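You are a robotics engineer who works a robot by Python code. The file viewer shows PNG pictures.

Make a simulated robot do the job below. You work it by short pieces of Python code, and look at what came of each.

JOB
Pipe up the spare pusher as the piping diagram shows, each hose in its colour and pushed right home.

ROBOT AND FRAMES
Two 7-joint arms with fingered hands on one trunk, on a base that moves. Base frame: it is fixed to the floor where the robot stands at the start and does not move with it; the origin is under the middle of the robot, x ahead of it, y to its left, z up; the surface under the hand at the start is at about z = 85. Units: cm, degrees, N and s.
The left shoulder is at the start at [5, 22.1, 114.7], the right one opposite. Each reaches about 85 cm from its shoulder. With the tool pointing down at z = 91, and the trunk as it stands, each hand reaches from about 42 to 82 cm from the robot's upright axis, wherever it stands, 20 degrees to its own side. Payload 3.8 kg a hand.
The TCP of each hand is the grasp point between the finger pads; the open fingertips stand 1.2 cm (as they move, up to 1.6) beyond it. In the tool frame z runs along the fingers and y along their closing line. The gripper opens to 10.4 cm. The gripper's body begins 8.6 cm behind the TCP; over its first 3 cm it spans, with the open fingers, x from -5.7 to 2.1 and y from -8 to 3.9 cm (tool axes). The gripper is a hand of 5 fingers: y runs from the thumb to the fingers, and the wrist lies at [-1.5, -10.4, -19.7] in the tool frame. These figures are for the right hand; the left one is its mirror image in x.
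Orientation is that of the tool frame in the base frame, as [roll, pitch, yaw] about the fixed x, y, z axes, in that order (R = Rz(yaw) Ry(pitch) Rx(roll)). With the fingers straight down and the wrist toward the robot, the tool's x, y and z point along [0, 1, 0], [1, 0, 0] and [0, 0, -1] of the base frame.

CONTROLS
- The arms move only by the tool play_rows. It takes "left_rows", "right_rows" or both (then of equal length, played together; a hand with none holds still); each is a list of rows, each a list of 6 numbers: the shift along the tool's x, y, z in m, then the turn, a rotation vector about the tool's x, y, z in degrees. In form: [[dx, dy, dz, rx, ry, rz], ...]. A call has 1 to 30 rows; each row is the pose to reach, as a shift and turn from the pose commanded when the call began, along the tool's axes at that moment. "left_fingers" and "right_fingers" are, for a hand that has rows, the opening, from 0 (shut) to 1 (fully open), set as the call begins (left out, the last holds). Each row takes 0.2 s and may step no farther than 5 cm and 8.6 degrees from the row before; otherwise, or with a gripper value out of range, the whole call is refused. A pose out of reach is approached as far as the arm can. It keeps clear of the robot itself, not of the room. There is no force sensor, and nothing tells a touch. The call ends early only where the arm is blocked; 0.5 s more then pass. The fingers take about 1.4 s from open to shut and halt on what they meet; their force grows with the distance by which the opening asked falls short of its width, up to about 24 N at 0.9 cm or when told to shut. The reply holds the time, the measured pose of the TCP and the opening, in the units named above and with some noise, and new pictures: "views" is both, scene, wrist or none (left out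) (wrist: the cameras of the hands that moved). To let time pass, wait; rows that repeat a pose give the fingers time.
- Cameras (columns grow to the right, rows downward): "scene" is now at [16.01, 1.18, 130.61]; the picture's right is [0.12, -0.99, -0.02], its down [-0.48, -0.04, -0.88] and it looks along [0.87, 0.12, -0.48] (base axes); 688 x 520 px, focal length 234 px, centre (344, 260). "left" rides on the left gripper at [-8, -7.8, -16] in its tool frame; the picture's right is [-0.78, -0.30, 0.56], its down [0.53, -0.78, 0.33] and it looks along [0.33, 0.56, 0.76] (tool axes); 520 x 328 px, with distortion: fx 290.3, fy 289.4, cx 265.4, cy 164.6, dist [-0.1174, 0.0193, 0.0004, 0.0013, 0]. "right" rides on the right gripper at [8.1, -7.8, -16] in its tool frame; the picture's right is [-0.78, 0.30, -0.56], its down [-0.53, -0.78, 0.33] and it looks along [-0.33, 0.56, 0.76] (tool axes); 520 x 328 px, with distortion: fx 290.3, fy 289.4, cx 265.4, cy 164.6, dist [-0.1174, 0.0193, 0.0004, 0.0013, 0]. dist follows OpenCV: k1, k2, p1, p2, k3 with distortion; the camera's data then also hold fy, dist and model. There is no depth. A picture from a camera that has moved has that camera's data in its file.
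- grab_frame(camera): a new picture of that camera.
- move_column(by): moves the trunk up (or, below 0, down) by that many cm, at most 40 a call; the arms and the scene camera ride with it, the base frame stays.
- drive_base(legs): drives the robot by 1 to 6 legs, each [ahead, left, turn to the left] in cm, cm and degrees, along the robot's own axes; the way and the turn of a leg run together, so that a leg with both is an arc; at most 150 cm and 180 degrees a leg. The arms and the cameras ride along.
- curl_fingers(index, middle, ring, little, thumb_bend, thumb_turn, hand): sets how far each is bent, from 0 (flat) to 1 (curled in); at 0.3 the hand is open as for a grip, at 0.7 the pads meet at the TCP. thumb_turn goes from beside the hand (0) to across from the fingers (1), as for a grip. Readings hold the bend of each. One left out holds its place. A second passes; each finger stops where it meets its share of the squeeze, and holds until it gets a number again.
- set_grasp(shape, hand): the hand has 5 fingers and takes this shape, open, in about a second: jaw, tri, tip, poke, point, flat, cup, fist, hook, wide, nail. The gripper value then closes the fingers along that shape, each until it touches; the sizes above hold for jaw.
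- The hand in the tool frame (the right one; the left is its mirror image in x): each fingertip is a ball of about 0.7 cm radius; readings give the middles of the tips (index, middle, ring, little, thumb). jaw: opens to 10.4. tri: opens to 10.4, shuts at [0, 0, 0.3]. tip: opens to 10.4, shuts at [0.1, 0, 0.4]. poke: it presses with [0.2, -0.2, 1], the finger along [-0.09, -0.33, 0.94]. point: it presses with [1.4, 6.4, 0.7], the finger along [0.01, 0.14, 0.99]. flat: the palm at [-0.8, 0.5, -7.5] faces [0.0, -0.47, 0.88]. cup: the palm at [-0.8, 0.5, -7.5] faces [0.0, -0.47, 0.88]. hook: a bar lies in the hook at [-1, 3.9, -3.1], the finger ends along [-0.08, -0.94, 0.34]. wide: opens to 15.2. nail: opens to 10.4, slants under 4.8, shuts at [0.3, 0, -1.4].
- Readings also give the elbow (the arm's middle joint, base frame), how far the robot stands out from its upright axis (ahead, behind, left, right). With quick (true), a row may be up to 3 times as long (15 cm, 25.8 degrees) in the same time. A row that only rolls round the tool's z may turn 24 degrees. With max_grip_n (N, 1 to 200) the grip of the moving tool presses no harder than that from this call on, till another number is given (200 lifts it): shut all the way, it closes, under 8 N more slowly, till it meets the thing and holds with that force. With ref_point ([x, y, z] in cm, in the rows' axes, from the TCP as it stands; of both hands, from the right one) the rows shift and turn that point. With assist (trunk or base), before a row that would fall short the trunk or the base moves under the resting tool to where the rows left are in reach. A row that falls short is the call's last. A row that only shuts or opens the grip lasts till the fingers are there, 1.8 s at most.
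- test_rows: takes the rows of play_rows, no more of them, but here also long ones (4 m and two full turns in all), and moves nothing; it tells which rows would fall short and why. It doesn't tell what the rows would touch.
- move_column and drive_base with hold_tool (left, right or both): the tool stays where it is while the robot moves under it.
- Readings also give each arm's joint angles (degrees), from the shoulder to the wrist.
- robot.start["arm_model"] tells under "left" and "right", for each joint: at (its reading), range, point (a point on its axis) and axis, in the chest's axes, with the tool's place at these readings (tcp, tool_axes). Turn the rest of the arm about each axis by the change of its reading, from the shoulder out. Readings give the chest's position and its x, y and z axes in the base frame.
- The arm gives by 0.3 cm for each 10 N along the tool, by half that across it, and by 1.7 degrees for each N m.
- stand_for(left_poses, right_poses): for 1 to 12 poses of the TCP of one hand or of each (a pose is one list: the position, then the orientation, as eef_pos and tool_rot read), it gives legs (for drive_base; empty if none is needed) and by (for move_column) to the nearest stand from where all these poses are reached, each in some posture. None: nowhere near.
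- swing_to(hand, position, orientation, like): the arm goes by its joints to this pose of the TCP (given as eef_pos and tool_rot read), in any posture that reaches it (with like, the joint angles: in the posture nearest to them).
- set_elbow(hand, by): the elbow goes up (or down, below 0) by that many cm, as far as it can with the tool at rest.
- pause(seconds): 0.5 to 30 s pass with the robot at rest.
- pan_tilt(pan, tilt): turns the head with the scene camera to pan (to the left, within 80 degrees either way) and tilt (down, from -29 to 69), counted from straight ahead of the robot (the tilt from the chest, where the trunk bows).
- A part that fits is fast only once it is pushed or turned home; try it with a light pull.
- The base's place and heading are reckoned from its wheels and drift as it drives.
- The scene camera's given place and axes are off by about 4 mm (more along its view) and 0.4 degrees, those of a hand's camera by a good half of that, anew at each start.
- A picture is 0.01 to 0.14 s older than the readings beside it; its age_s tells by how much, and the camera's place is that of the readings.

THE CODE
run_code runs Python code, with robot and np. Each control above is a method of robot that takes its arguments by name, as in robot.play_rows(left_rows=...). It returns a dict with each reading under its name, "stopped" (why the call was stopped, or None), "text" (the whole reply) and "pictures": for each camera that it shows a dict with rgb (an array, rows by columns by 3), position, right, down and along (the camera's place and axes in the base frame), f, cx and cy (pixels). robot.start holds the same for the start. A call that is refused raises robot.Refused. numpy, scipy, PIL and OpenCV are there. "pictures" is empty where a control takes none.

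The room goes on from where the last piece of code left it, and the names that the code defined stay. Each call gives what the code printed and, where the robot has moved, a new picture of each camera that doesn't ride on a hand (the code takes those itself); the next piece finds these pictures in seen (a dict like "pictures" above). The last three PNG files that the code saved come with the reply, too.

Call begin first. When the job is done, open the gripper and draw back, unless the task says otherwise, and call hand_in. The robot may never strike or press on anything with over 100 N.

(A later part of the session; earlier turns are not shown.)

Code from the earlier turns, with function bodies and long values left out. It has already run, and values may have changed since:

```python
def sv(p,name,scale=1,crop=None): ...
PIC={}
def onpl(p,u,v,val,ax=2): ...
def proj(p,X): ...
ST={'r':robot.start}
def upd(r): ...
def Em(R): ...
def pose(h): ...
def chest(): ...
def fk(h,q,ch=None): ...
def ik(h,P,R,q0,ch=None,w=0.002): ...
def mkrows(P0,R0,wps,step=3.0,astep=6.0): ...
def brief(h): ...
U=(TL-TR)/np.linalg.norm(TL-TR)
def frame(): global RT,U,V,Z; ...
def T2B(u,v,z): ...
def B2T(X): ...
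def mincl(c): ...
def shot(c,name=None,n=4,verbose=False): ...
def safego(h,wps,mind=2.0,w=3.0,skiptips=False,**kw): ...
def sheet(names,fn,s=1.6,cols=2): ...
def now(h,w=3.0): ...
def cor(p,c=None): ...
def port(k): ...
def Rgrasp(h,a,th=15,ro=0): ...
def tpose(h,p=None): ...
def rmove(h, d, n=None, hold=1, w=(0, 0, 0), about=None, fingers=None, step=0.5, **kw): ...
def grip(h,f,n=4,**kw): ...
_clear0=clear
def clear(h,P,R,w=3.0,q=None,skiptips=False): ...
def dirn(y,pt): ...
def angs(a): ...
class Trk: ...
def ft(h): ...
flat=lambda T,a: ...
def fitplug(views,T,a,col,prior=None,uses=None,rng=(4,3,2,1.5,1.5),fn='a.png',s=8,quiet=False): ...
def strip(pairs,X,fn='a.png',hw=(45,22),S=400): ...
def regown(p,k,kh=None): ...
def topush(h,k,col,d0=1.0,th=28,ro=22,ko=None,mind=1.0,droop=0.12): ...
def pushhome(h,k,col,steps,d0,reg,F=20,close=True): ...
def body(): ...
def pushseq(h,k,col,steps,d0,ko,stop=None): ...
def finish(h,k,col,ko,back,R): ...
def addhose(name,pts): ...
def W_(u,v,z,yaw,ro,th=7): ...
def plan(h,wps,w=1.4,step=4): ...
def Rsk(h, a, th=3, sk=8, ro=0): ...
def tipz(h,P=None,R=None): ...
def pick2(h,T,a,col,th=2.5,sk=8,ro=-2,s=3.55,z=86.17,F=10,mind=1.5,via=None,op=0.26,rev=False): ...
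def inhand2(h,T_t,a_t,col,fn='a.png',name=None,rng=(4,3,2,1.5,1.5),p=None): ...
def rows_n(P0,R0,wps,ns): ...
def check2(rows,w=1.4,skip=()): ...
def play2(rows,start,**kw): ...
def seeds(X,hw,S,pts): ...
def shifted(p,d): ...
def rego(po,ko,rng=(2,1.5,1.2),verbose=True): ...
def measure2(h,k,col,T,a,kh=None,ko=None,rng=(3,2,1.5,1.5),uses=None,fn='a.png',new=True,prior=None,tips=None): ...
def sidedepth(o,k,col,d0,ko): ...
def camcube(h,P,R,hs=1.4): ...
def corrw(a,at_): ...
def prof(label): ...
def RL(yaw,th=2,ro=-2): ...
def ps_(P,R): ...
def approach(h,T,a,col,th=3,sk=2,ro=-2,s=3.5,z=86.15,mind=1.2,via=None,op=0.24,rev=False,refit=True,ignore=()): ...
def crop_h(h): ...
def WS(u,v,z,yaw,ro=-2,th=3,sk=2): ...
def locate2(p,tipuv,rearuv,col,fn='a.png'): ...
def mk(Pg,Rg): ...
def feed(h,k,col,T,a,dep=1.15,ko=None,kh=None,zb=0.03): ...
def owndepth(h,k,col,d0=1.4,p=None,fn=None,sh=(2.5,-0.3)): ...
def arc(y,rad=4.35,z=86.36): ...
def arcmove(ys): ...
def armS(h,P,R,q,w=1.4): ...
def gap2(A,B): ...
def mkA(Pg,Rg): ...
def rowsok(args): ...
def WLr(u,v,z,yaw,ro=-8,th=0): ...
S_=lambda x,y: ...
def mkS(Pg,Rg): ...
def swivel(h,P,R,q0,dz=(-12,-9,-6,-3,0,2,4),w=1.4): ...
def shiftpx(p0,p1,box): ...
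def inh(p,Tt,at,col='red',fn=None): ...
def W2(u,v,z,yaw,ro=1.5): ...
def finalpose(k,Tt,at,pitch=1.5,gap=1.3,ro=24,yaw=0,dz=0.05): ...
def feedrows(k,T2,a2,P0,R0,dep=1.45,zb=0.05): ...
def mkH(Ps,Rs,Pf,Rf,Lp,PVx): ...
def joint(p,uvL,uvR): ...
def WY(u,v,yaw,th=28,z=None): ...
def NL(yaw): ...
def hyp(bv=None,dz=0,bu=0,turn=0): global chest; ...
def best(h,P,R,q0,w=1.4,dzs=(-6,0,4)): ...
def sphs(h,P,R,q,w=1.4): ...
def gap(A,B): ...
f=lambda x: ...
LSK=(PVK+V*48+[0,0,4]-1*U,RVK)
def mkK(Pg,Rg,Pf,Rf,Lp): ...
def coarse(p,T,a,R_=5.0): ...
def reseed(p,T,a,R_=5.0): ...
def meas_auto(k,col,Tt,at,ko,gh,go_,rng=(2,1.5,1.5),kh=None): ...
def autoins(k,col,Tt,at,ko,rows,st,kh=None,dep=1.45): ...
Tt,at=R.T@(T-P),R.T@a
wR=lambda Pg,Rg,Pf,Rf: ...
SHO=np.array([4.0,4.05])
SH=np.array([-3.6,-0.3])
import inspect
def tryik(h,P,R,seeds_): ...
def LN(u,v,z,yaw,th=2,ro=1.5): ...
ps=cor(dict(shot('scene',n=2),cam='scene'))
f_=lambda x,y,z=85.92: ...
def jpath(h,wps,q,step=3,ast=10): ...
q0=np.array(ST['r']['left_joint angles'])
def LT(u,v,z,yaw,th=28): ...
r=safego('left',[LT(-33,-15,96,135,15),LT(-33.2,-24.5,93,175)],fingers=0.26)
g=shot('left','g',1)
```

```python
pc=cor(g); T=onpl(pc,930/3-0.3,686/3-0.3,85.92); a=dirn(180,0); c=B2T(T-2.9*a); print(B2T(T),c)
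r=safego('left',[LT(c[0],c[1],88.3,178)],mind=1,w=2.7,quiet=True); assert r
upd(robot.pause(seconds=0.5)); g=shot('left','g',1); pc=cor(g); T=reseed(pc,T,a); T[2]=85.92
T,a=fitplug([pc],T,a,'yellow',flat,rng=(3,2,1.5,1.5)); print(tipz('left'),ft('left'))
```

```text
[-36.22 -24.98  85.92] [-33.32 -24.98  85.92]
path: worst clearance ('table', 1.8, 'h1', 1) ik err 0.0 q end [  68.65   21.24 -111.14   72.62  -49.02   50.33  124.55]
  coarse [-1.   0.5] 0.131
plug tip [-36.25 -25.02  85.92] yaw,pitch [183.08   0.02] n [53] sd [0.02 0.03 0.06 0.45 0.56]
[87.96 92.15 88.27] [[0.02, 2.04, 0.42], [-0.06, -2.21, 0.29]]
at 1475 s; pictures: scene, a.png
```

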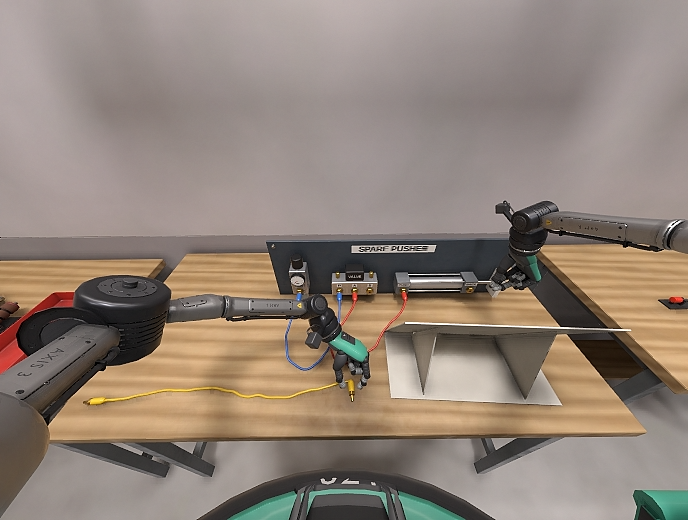

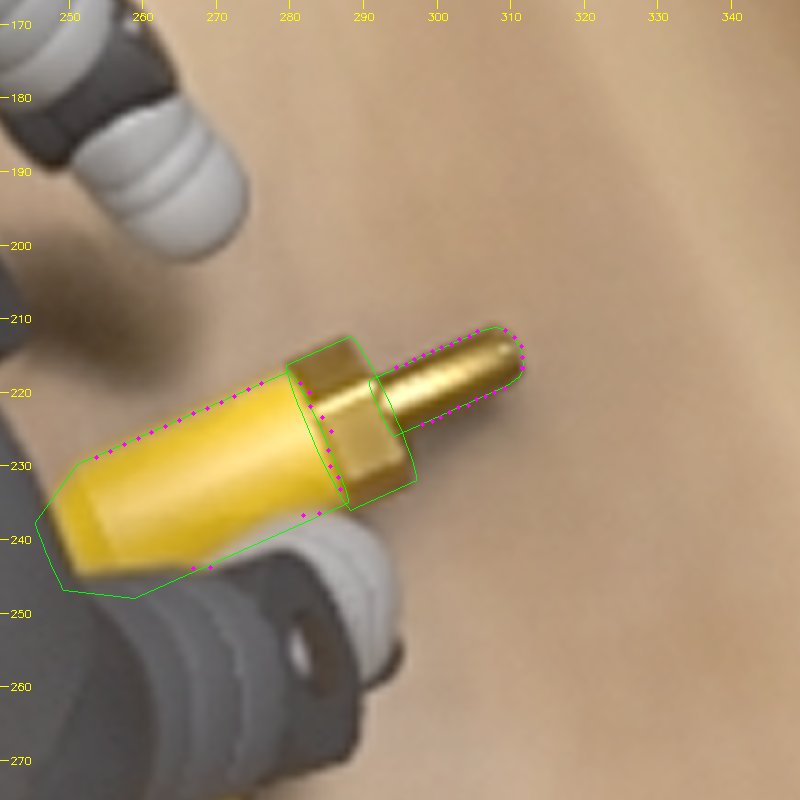

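```python
qs=np.array([85,0,-135,70,-80,80,40.])
for (u,v) in [(-34.5,-22),(-34.5,-24),(-36,-24)]:
    for yaw in (-85,-70,-55):
        P,R=W2(u,v,86.2,yaw); q,e,ea=ik('right',P,R,qs,w=0.01); c=_clear0('right',P,R,2.5,q,False)
        print(u,v,yaw,round(e+ea,2),q.round(0),B2T(fk('right',q)[2][3]).round(0),c['stand'])
```

```text
-34.5 -22 -85 0.02 [  73.   -2. -122.   62.  -62.   77.   49.] [-38. -42. 125.] (2.6, 'fa4')
-34.5 -22 -70 0.02 [  73.   -6. -124.   60.  -65.   82.   39.] [-38. -40. 125.] (4.5, 'fa3')
-34.5 -22 -55 0.03 [  74.   -9. -126.   61.  -70.   84.   30.] [-38. -39. 126.] (5.9, 'fa3')
-34.5 -24 -85 0.01 [  74.    2. -123.   65.  -62.   76.   48.] [-37. -44. 126.] (1.5, 'fa4')
-34.5 -24 -70 0.02 [  74.   -2. -124.   64.  -66.   81.   39.] [-37. -42. 126.] (3.1, 'fa4')
-34.5 -24 -55 0.02 [  75.   -6. -127.   65.  -70.   83.   31.] [-38. -40. 126.] (4.8, 'fa4')
-36 -24 -85 0.01 [  75.    3. -123.   70.  -62.   74.   51.] [-37. -45. 126.] (1.5, 'h22')
-36 -24 -70 0.01 [  75.   -1. -125.   69.  -66.   79.   42.] [-37. -43. 126.] (3.2, 'fa4')
-36 -24 -55 0.01 [  76.   -5. -127.   69.  -71.   82.   33.] [-37. -41. 126.] (4.9, 'fa4')
at 1475 s; pictures: none, as the robot has not moved
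```

```python
yaw=angs(a)[0]%360; c=B2T(T-2.95*a); tk=Trk('left'); tk.to(*LT(c[0],c[1],85.9,yaw)); print(tipz('left'))
grip('left',0,7,max_grip_n=6); print(tipz('left')); g=shot('left','g',1); sv(g,'a.png',5,(220,150,360,270))
wps=[LT(-34,-24,86.0,215),LT(-34.4,-23,86.0,250),LT(-34.4,-22.5,86.0,288)]
jpath('left',[tpose('left')]+wps,np.array(ST['r']['left_joint angles']))
```

```text
to [-33.14 -24.86  86.22] meas-target [ 0.04 -0.08 -0.01] [-0.09 -0.23  0.16] [-0.26 -0.02  0.11] w 2.89
[85.77 89.94 86.05]
grip 0.96 [0.65, 1.0, 1.0, 1.0, 0.66, 1.0] [[-0.11, 1.23, 0.39], [0.77, -0.31, -5.8], [0.05, -1.31, 0.33]]
[85.91 91.   85.96]
  start [  66.   22. -111.   71.  -49.   46.  125.] end [  71.   24. -136.  113.   -2.  -70.  164.] maxstep 12.0 err 0.04 ('stand', 7.5, 'h3') min|q6| 2.0
at 1479 s; pictures: scene, a.png
```

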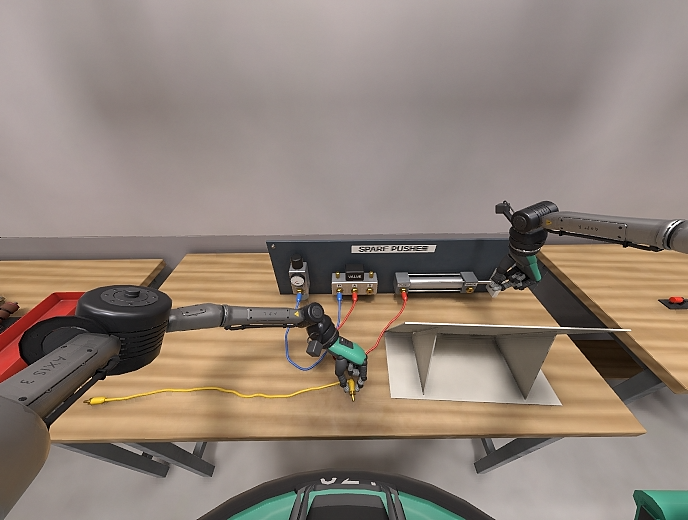

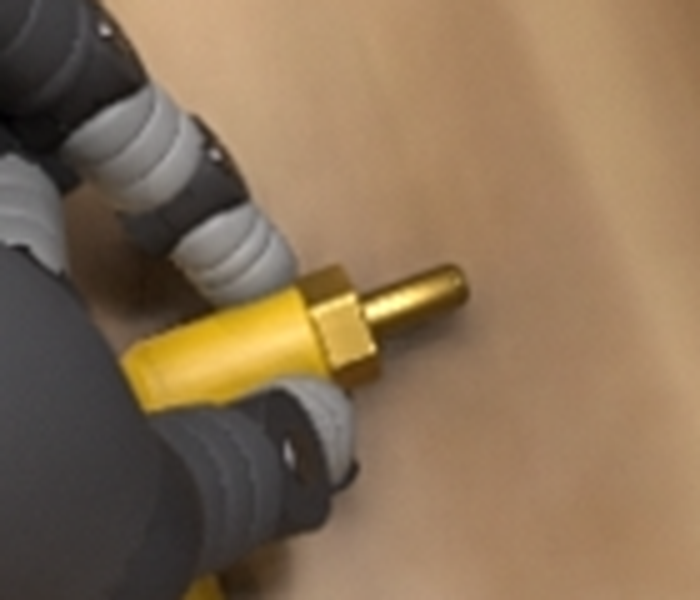

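```python
tk.to(*LT(-33.9,-25,86.05,215),step=0.6,astep=3); tk.to(*LT(-34.5,-24.6,86.05,250),step=0.6,astep=3)
ps=cor(dict(shot('scene',n=1),cam='scene')); sv(ps,'b.png',4,(40,300,410,460)); brief('left')
tk.to(*LT(-34.6,-24.0,86.0,288),step=0.6,astep=3); brief('left')
g=shot('left','g',1); sv(g,'a.png',5,(220,150,360,270))
```

```text
to [-33.76 -24.91  86.37] meas-target [ 0.1  -0.01  0.03] [-0.04 -0.14 -0.11] [-0.15  0.26  0.29] w 0.93
to [-34.43 -24.44  86.37] meas-target [0.12 0.02 0.11] [ 0.11 -0.03  0.02] [-0.04 -0.26  0.28] w 0.92
left pos [52.2, -25.83, 86.39] rot [-177.9, 28.0, 77.4] w 0.92 q [77.7, 29.9, -137.2, 108.5, -14.7, -32.7, 145.2] elb [43.86, 9.57, 127.63] t 1484.2
to [-34.64 -23.84  86.32] meas-target [0.02 0.01 0.05] [ 0.03 -0.14  0.14] [-0.07  0.05  0.18] w 0.92
left pos [51.86, -25.37, 86.46] rot [-177.7, 28.1, 115.4] w 0.92 q [55.3, 31.5, -118.1, 112.8, -7.1, -70.6, 148.4] elb [39.48, 9.41, 119.04] t 1487.2
at 1487 s; pictures: scene, b.png, a.png
```

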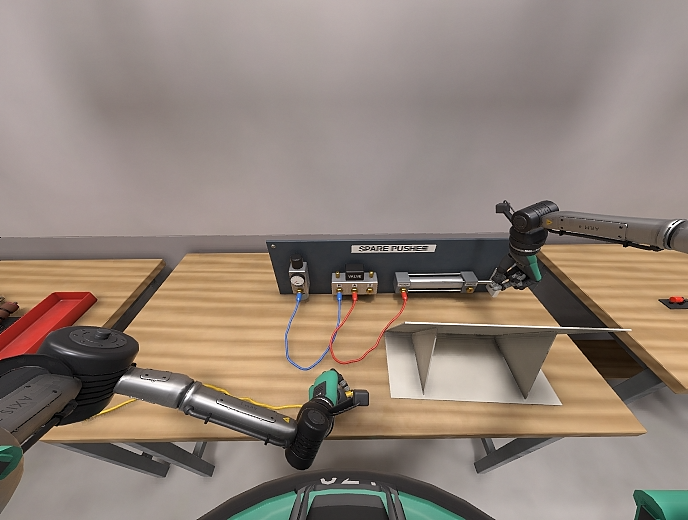

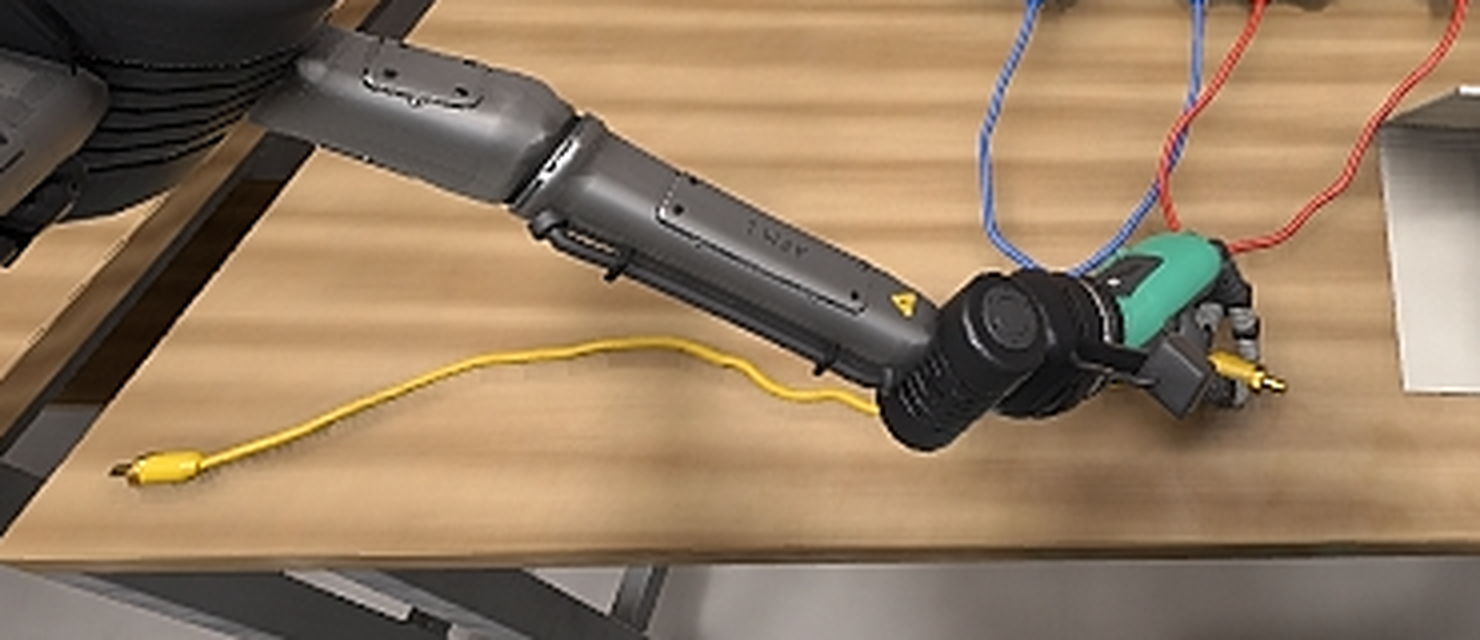

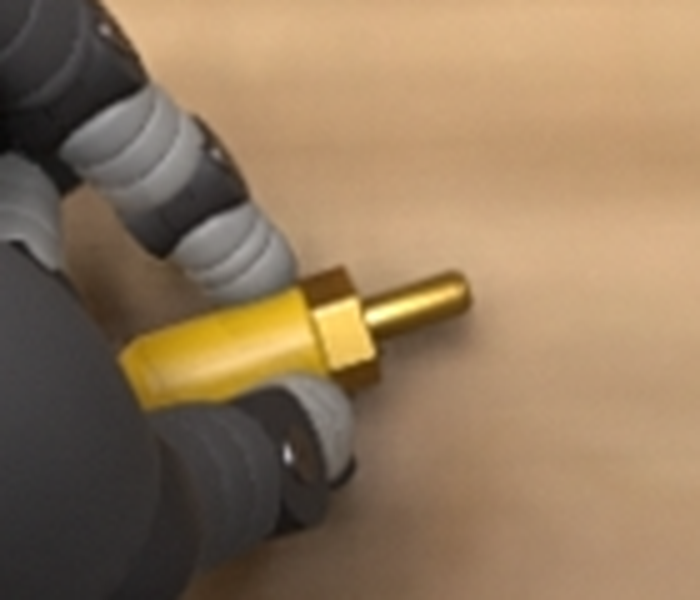

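```python
rmove('left',[0,0,-0.1]); grip('left',0.26,5); rmove('left',[0,0,4],step=1)
print(LSK[0],B2T(LSK[0]),Em(LSK[1]))
wps=[LT(-33,-18,95,250),LT(-32,-12,98,200),LT(-30,-6,102,150,15)]
jpath('left',[tpose('left')]+wps+[LSK],np.array(ST['r']['left_joint angles']))
r=safego('left',wps); assert r
ps=cor(dict(shot('scene',n=2),cam='scene')); sv(ps,'b.png',4,(40,300,410,460))
```

```text
rmove left asked [ 0.   0.  -0.1] got [ 0.03 -0.01 -0.04] rot [-0.01 -0.06 -0.02] at [-34.59 -23.84  86.33] w 0.93
grip 2.65 [0.61, 0.93, 0.95, 0.96, 0.6, 1.0] [[-0.02, 1.93, 0.32], [0.93, -0.43, -4.74], [-0.05, -2.23, 0.25]]
rmove left asked [0. 0. 4.] got [-0.1  -0.01  3.91] rot [-0.05 -0.01  0.04] at [-34.7  -23.87  90.32] w 2.66
[ 68.55  -2.43 110.37] [-15.54  -2.98 110.37] [ -89.08  -45.23 -152.98]
  start [  59.   34. -117.  120.   -4.  -74.  146.] end [  80.   59. -104.   73.  -18.   74.  -57.] maxstep 35.0 err 0.31 ('reg', 11.3, 'h0') min|q6| 4.0
path: worst clearance ('table', 4.5, 'h1', 0) ik err 0.69 q end [ 103.17   43.08 -131.     93.38  -39.81   67.55   90.97]
left pos [54.66, -7.15, 102.28] rot [-178.1, 15.0, -23.7] w 2.66 q [54.4, 47.9, -65.4, 92.9, 104.1, -93.6, -73.2] elb [36.48, 15.71, 123.79] t 1498.3
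at 1498 s; pictures: scene, b.png
```

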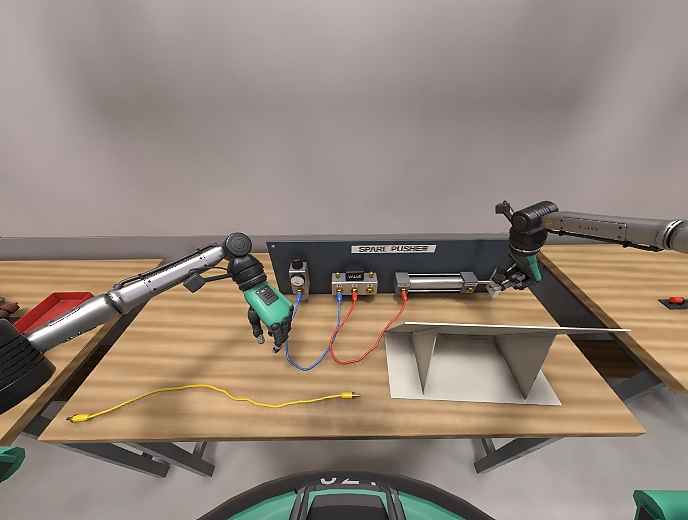

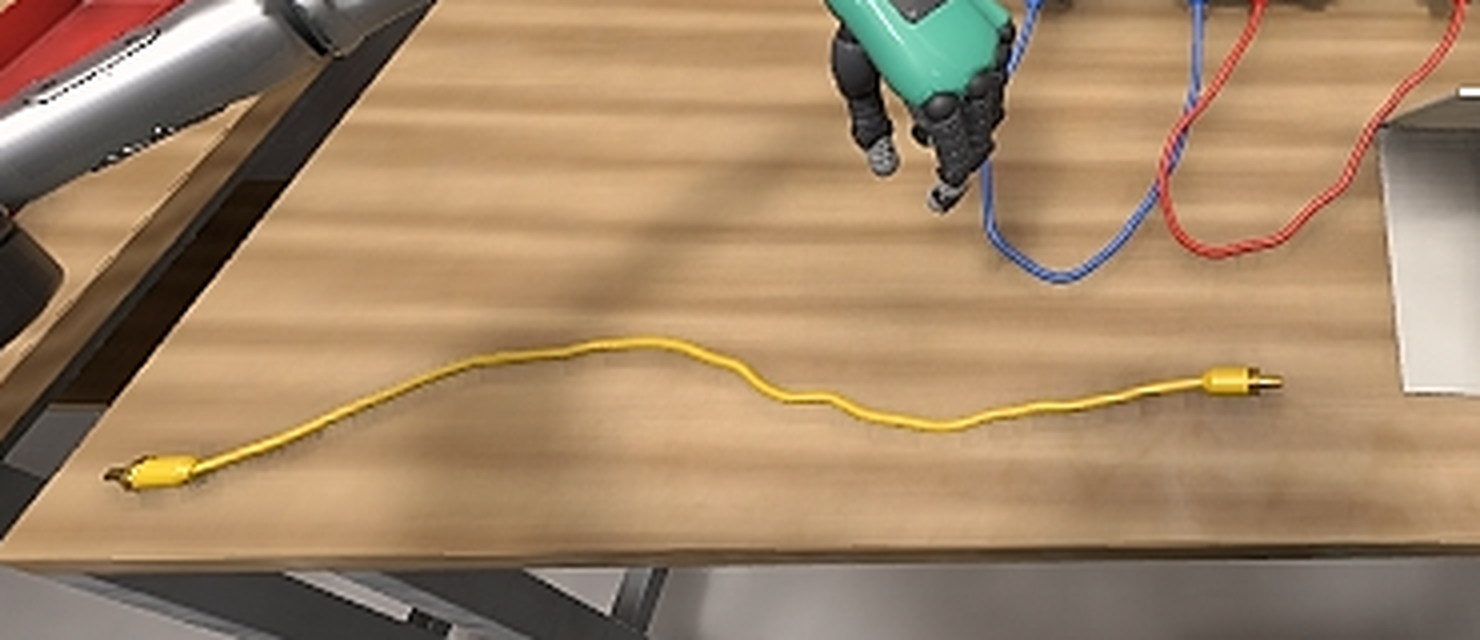

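```python
r=safego('left',[LT(-32,8,116,140,15)]); assert r
q0=np.array(ST['r']['left_joint angles'])
Pt,Rt_=T2B(-24,4,116),LSK[1]
q1,e,ea=ik('left',Pt,Rt_,np.array([80,59,-104,73,-18,74,-57.]),w=0.01); print(q1,e,ea)
for t in np.linspace(0,1,9):
    q=q0+(q1-q0)*t; P,R,_=fk('left',q); print(B2T(P).round(0),mincl(clear('left',P,R,2.7,q)))
```

```text
path: worst clearance ('blue', 16.2, 'h1', 0) ik err 0.03 q end [  68.92   67.24  -63.87   97.96  118.06 -114.    -85.34]
left pos [50.95, 6.68, 116.47] rot [-178.0, 14.7, -33.1] w 2.66 q [64.3, 66.6, -57.8, 98.5, 117.0, -115.4, -84.1] elb [30.63, 21.2, 130.5] t 1500.3
[  84.69   81.6  -101.99   90.42  -23.59   79.69  -53.33] 0.00949262716648791 0.013914781820715576
[-32.   8. 117.] ('panel', 29.3, 'h19')
[-23.   9. 112.] ('panel', 20.5, 'h11')
[-13.  14. 112.] ('panel', 14.8, 'h13')
[ -5.  17. 116.] ('panel', 14.2, 'h6')
[ -0.  17. 123.] ('panel', 16.0, 'h5')
[ -1.  13. 127.] ('panel', 16.7, 'h5')
[ -5.   7. 128.] ('panel', 16.1, 'h5')
[-13.   3. 123.] ('panel', 16.9, 'h0')
[-24.   4. 116.] ('reg', 23.3, 'h0')
at 1500 s; pictures: scene
```

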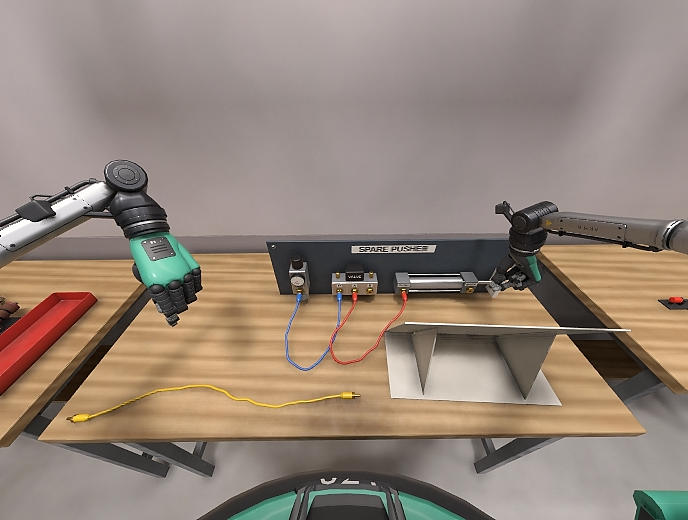

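```python
try:
    r=upd(robot.swing_to(hand='left',position=Pt.tolist(),orientation=Em(Rt_).tolist(),like=q1.tolist())); brief('left')
except robot.Refused as e: print('refused',e)
```

```text
left pos [59.37, 3.68, 115.91] rot [-89.3, -45.4, -152.8] w 2.66 q [79.1, 82.0, -95.0, 91.0, -24.8, 80.1, -51.8] elb [24.1, 23.17, 133.38] t 1504.9
at 1505 s; pictures: scene
```

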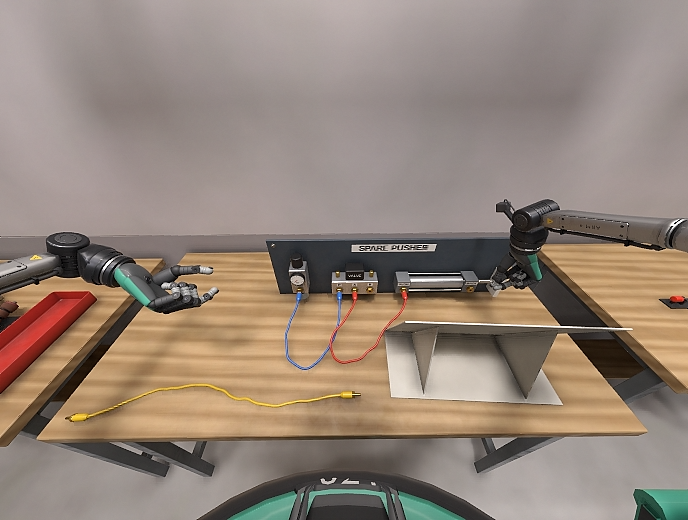

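```python
k='BACK'
strip([(PIC['gh'],PIC['go']),(PIC['gh2'],PIC['go2'])],port(k)-2.5*U,'a.png',hw=(60,45),S=760)
sheet(['gh','go'],'b.png')
for n in ['gh','gh2']:
    P,R=tpose('right',PIC[n]); print(n,RT.T@(P-port(k)),Em(R), RT.T@(cor(PIC[n])['position']-port(k)))
print(RT.T@(cor(PIC['go'])['position']-port(k)))
print(SH,SHO,Tt,at)
import dis
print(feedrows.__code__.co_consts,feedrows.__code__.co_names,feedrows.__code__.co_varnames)
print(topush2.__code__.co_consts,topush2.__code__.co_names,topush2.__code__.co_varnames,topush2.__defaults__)
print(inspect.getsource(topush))
```

```text
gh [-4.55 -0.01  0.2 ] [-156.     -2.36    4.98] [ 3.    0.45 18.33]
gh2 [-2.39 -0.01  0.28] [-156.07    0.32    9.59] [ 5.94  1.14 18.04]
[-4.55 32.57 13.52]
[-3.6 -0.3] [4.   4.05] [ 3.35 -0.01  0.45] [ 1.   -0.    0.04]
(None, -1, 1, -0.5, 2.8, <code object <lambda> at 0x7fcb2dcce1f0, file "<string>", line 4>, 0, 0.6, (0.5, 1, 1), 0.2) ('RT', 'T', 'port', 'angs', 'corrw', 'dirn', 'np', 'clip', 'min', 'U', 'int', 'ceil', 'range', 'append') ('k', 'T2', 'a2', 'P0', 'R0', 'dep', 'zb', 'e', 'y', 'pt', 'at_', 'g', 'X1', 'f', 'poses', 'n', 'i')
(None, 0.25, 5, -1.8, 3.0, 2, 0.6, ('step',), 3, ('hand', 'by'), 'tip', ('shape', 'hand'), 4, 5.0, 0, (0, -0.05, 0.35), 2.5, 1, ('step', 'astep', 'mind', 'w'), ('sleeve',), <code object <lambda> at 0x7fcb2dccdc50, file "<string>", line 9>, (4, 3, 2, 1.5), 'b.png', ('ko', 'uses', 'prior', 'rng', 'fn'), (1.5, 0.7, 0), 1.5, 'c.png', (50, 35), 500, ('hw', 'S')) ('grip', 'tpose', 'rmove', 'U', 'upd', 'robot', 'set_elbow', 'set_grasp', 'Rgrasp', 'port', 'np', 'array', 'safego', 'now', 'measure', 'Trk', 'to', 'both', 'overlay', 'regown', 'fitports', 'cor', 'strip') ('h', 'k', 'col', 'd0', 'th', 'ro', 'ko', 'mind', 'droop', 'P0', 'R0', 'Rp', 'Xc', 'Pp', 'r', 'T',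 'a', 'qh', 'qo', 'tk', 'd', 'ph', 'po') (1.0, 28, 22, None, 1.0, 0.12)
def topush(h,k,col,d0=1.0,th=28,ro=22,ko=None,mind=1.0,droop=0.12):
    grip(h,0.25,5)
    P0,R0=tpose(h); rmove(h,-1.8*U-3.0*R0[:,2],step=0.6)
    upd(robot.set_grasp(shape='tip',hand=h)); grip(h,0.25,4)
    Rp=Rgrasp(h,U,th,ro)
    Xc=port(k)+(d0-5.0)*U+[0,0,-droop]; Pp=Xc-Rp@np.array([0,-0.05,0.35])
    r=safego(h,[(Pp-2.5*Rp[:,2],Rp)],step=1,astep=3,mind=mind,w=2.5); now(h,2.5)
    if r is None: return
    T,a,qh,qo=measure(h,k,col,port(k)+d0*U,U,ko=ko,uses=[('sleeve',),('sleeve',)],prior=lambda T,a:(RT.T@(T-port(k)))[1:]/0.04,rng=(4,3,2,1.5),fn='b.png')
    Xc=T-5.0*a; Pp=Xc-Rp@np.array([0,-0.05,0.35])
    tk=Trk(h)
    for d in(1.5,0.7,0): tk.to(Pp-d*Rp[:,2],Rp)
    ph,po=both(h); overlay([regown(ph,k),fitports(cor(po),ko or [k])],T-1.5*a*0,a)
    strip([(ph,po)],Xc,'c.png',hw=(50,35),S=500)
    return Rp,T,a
at 1505 s; pictures: a.png, b.png
```

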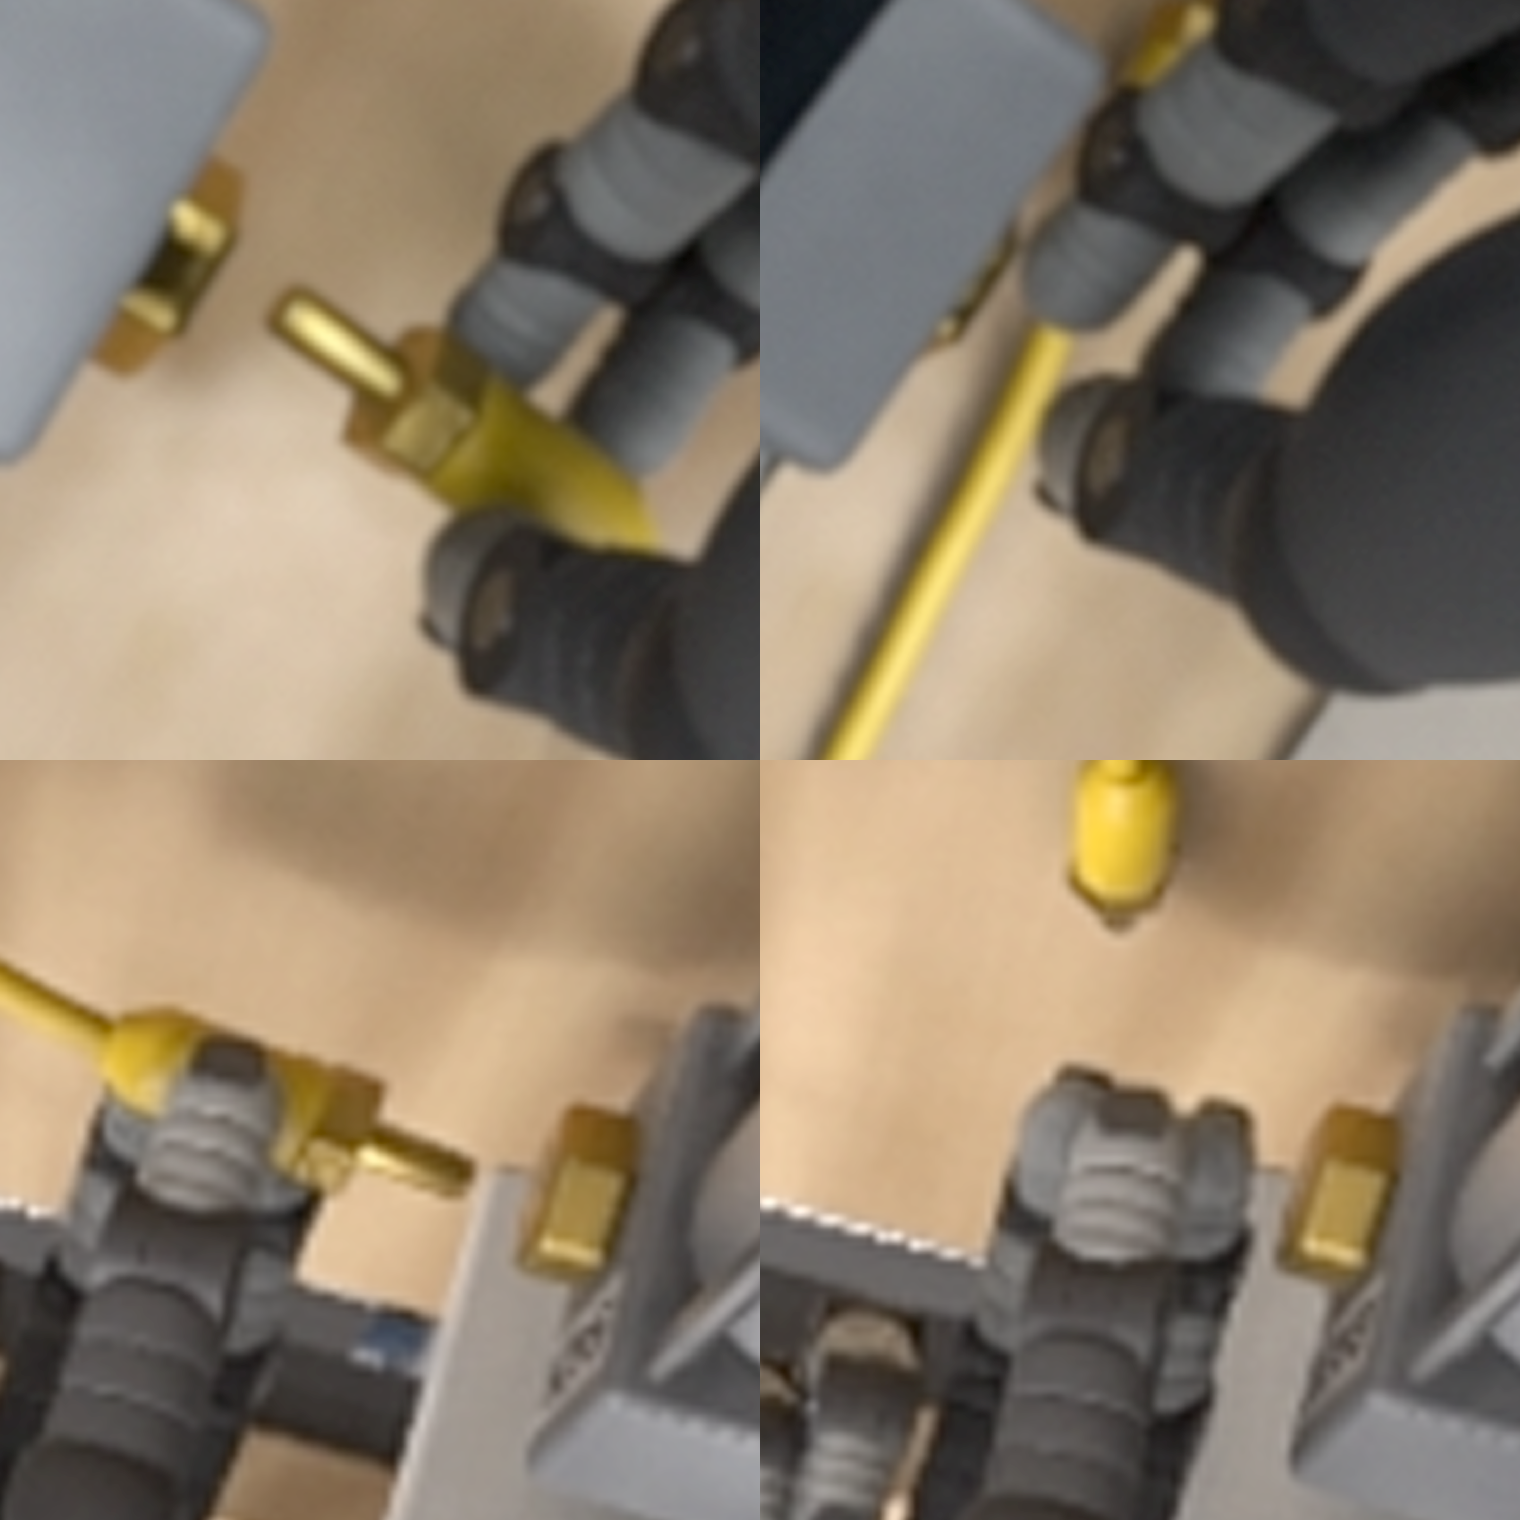

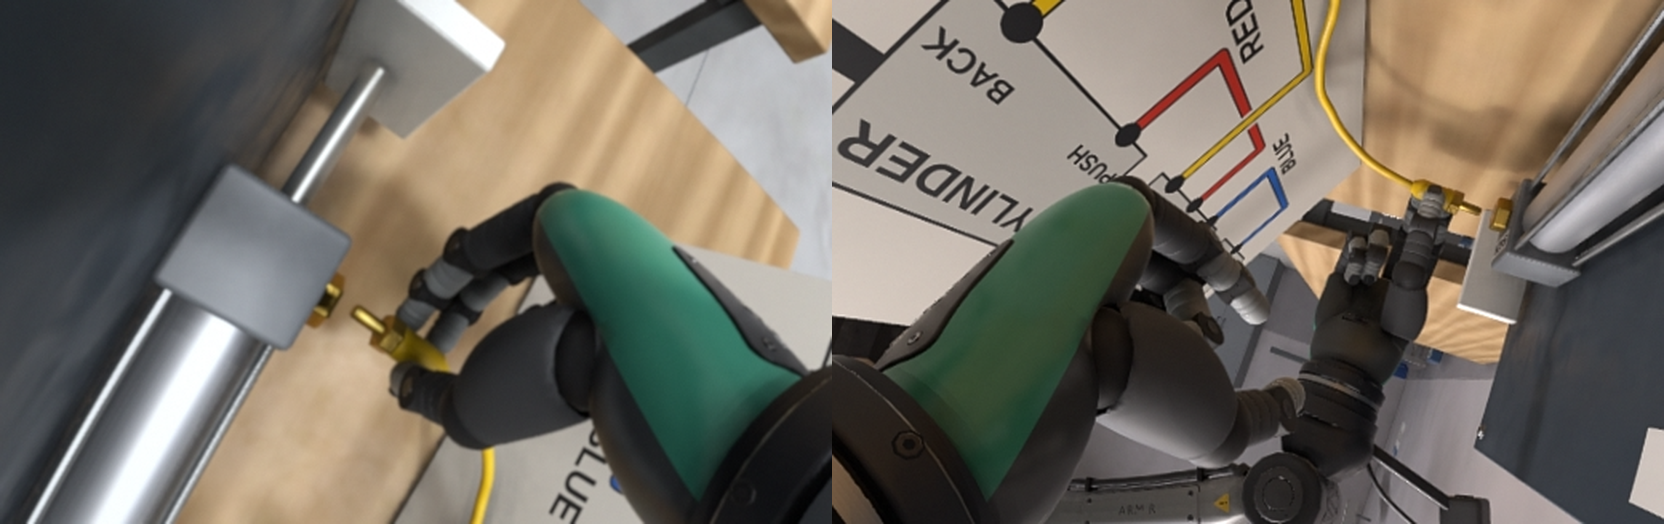

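```python
qs=np.array([75,0,-125,60,-65,80,40.])
bv=B2T(np.r_[ST['r']['robot x, y, heading'][:2],0])[1]; print(bv, B2T(chest()[0]))
for dz in (0,-3,-6):
    hyp(bv,dz)
    for (u,v,yaw) in [(-25.7,-25.6,-73),(-26.3,-23.5,-85),(-26.5,-15.5,-58)]:
        for ro in (0,-8):
            P,R=W2(u,v,86.45,yaw,ro); q,e,ea=ik('right',P,R,qs,w=0.01); c=_clear0('right',P,R,1.4,q,False)
            print(dz,u,v,yaw,ro,'err',round(e+ea,2),q.round(0),B2T(fk('right',q)[2][3]).round(0),c['stand'])
hyp()
```

```text
-22.720875862569365 [-68.65 -22.92 134.99]
0 -25.7 -25.6 -73 0 err 0.18 [  68.  -13. -123.   27.  -63.   93.   20.] [-40. -37. 123.] (3.3, 'fa3')
0 -25.7 -25.6 -73 -8 err 4.1 [  63.  -19. -124.   12.  -63.  102.   13.] [-42. -34. 121.] (4.0, 'fa3')
0 -26.3 -23.5 -85 0 err 0.24 [  66.  -14. -121.   23.  -60.   92.   28.] [-40. -36. 122.] (3.4, 'fa3')
0 -26.3 -23.5 -85 -8 err 4.36 [  63.  -18. -120.   12.  -59.  100.   23.] [-42. -34. 121.] (3.8, 'fa3')
0 -26.5 -15.5 -58 0 err 6.51 [  59.  -22.  -96.   25. -100.   99.   16.] [-43. -32. 121.] (8.5, 'fa1')
0 -26.5 -15.5 -58 -8 err 11.34 [  59.  -22.  -94.   24. -101.  104.   15.] [-43. -32. 121.] (8.5, 'fa1')
-3 -25.7 -25.6 -73 0 err 0.07 [  74.   -8. -122.   39.  -62.   93.   25.] [-38. -39. 122.] (2.1, 'fa3')
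-3 -25.7 -25.6 -73 -8 err 1.95 [  66.  -19. -123.   13.  -62.  105.   14.] [-41. -34. 119.] (3.5, 'fa3')
-3 -26.3 -23.5 -85 0 err 0.07 [  73.   -9. -119.   37.  -58.   91.   34.] [-38. -39. 122.] (2.0, 'fa3')
-3 -26.3 -23.5 -85 -8 err 2.22 [  66.  -19. -119.   13.  -58.  103.   24.] [-41. -34. 119.] (3.2, 'fa3')
-3 -26.5 -15.5 -58 0 err 4.7 [ 63. -22. -96.  26. -97. 102.  18.] [-42. -32. 120.] (7.0, 'fa0')
-3 -26.5 -15.5 -58 -8 err 9.47 [ 62. -22. -94.  25. -98. 108.  16.] [-42. -32. 119.] (6.9, 'fa0')
-6 -25.7 -25.6 -73 0 err 0.04 [  79.   -5. -121.   47.  -61.   94.   28.] [-37. -41. 122.] (1.3, 'fa3')
-6 -25.7 -25.6 -73 -8 err 0.34 [  71.  -16. -122.   21.  -60.  107.   17.] [-40. -35. 118.] (2.1, 'fa2')
-6 -26.3 -23.5 -85 0 err 0.04 [  77.   -5. -118.   45.  -57.   92.   38.] [-37. -40. 121.] (1.1, 'fa3')
-6 -26.3 -23.5 -85 -8 err 0.44 [  70.  -16. -118.   18.  -56.  105.   27.] [-40. -35. 118.] (2.0, 'fa2')
-6 -26.5 -15.5 -58 0 err 3.08 [ 66. -22. -98.  28. -93. 105.  19.] [-41. -32. 118.] (5.5, 'fa0')
-6 -26.5 -15.5 -58 -8 err 7.79 [ 65. -22. -94.  27. -96. 111.  18.] [-42. -32. 118.] (5.5, 'fa0')
at 1505 s; pictures: none, as the robot has not moved
```

```python
P0,R0=pose('right')
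wps=[(T2B(-13.5,-55,104.5),R0),W2(-16.5,-34,105.5,-20,18),W2(-26,-23,100,-52,8),W2(-35,-23.5,94.5,-72)]
plan('right',wps,step=6)
```

```text
[-14. -60. 104.] [ 101.   50. -123.   76.  -89.   73.  -69.] [-45. -66. 137.] 0.0 {}
[-14. -55. 105.] [ 102.   47. -122.   80.  -89.   75.  -62.] [-44. -65. 138.] 0.0 {}
[-14. -50. 105.] [ 103.   42. -122.   84.  -89.   77.  -48.] [-42. -63. 139.] 0.0 {}
[-15. -45. 105.] [ 103.   36. -121.   86.  -88.   80.  -35.] [-41. -61. 139.] 0.0 {}
[-16. -39. 105.] [ 102.   29. -119.   86.  -86.   83.  -24.] [-39. -57. 139.] 0.0 {}
[-17. -34. 106.] [ 101.   20. -118.   83.  -83.   86.  -13.] [-37. -53. 139.] 0.0 {}
[-20. -30. 104.] [  98.   14. -117.   80.  -79.   89.    1.] [-36. -50. 138.] 0.0 {'stand': (3.6, 'h13')}
[-23. -27. 102.] [  95.    7. -117.   76.  -74.   91.   14.] [-36. -47. 136.] 0.0 {'stand': (4.2, 'h5')}
[-26. -23. 100.] [  91.    0. -116.   71.  -69.   93.   26.] [-36. -43. 134.] 0.0 {}
[-31. -23.  97.] [  88.    2. -117.   75.  -66.   89.   38.] [-36. -44. 132.] 0.0 {}
[-35. -24.  95.] [  84.    4. -118.   79.  -63.   85.   48.] [-36. -45. 130.] 0.0 {}
at 1505 s; pictures: none, as the robot has not moved
```

```python
r=safego('right',wps[:2],mind=2,w=1.4); assert r
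now('right',1.4)
r=safego('right',wps[2:],mind=2,w=2.5,fingers=0.24); assert r
now('right',2.5); upd(robot.pause(seconds=0.5)); g=shot('right','g',1); sv(g,'a.png',3)
print(proj(cor(g),T2B(-35.1,-27.3,85.92)),proj(cor(g),T2B(-35,-22.2,85.92)))
```

```text
path: worst clearance ('stand', 5.7, 'h13', 11) ik err 0.01 q end [ 100.99   20.44 -117.6    82.54  -83.3    86.05  -13.35]
right pos [71.06, -33.23, 105.45] rot [-162.4, -2.4, -12.4] w 0.01 q [99.5, 20.1, -116.7, 81.7, -84.5, 86.6, -13.4] elb [52.62, -54.45, 138.75] t 1507.9
  now [-16.37 -33.86 105.45] {'panel': (14.0, 'h22'), 'reg': (22.5, 'h8'), 'valve': (12.0, 'h0'), 'cyl': (14.2, 'h0'), 'stand': (5.8, 'h13'), 'blue': (16.8, 'h2'), 'red': (13.8, 'h0'), 'table': (18.7, 'h1'), 'wall': (27.9, 'h22'), 'arm': (28.9, '21-1')}
path: worst clearance ('stand', 3.4, 'h6', 2) ik err 0.01 q end [  82.06    4.4  -116.84   78.62  -65.3    85.5    48.39]
right pos [51.07, -25.09, 94.63] rot [-178.3, -2.3, -63.8] w 2.58 q [83.8, 5.0, -117.4, 81.1, -64.3, 84.8, 49.5] elb [52.8, -46.99, 130.69] t 1510.3
  now [-35.36 -23.61  94.63] {'panel': (21.6, 'h21'), 'reg': (19.4, 'h21'), 'valve': (21.1, 'h22'), 'cyl': (25.6, 'h22'), 'stand': (5.6, 'h22'), 'blue': (11.9, 'h2'), 'red': (9.4, 'h2'), 'table': (8.2, 'h1'), 'wall': (44.1, 'h21'), 'arm': (14.6, '21-1')}
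[184.99 209.03] [222.01 251.19]
at 1511 s; pictures: scene, a.png
```

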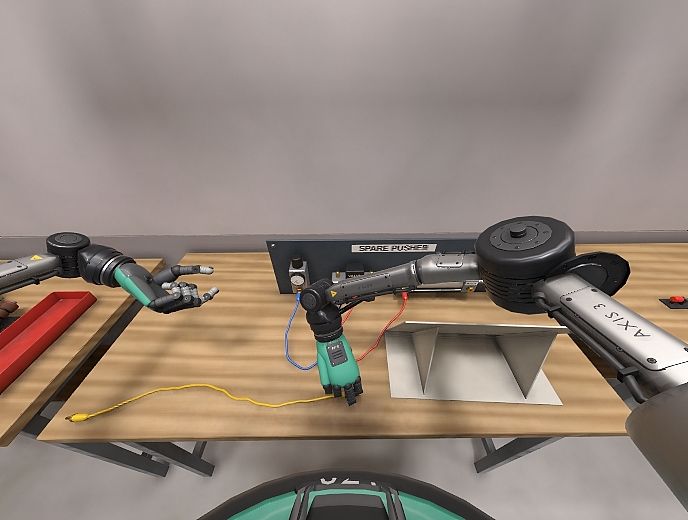

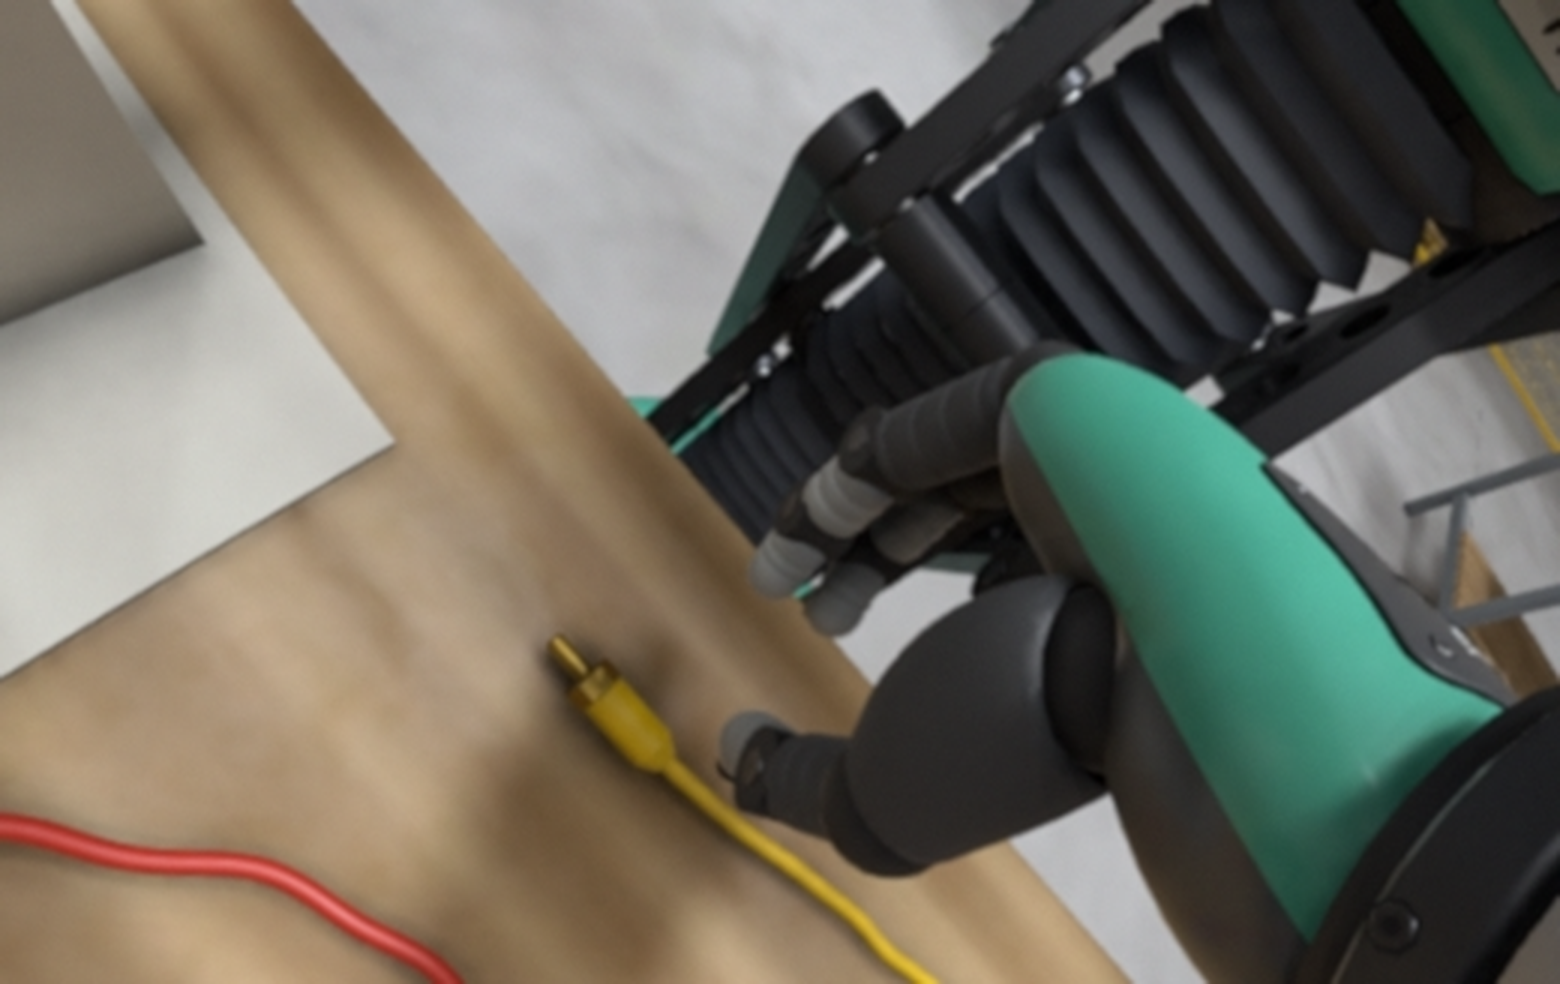

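```python
T,a=locate2(g,(552/3,638/3),(668/3,765/3),'yellow',fn='a.png'); pc=cor(g)
RED=np.array([B2T(onpl(pc,x/3-0.33,y/3-0.33,85.5)) for x,y in [(30,828),(130,857),(240,863),(290,882),(345,917),(410,952),(450,978)]]); print(RED.round(2))
c=B2T(T-3.35*a); print(c)
for yaw in (-76,-82): plan('right',[W2(c[0],c[1],86.2,yaw)],w=2.5,step=5)
```

```text
seed [-34.81 -27.12  85.92] (np.float64(-90.07042437917771), np.float64(0.0)) 5.200350429060818
plug tip [-34.86 -27.2   85.92] yaw,pitch [-90.77   0.06] n [55] sd [0.03 0.02 0.06 0.54 0.57]
[[-22.37 -32.04  85.5 ]
 [-23.46 -30.06  85.5 ]
 [-25.08 -28.23  85.5 ]
 [-25.59 -27.06  85.5 ]
 [-25.93 -25.47  85.5 ]
 [-26.42 -23.65  85.5 ]
 [-26.64 -22.42  85.5 ]]
[-34.81 -23.85  85.92]
[-35. -24.  90.] [  79.    3. -119.   74.  -66.   82.   47.] [-37. -45. 128.] 0.0 {'stand': (4.3, 'h22'), 'table': (4.0, 'h1')}
[-35. -24.  86.] [  73.    1. -121.   66.  -67.   80.   45.] [-37. -43. 125.] 0.0 {'stand': (2.1, 'fa4'), 'red': (4.2, 'h7'), 'table': (-0.2, 'h1')}
[-35. -24.  90.] [  79.    4. -119.   75.  -65.   81.   49.] [-37. -45. 128.] 0.0 {'stand': (3.7, 'h22'), 'table': (4.0, 'h1')}
[-35. -24.  86.] [  73.    2. -120.   67.  -65.   78.   48.] [-37. -44. 125.] 0.0 {'stand': (1.5, 'fa4'), 'red': (4.1, 'h7'), 'table': (-0.2, 'h1')}
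at 1511 s; pictures: a.png
```

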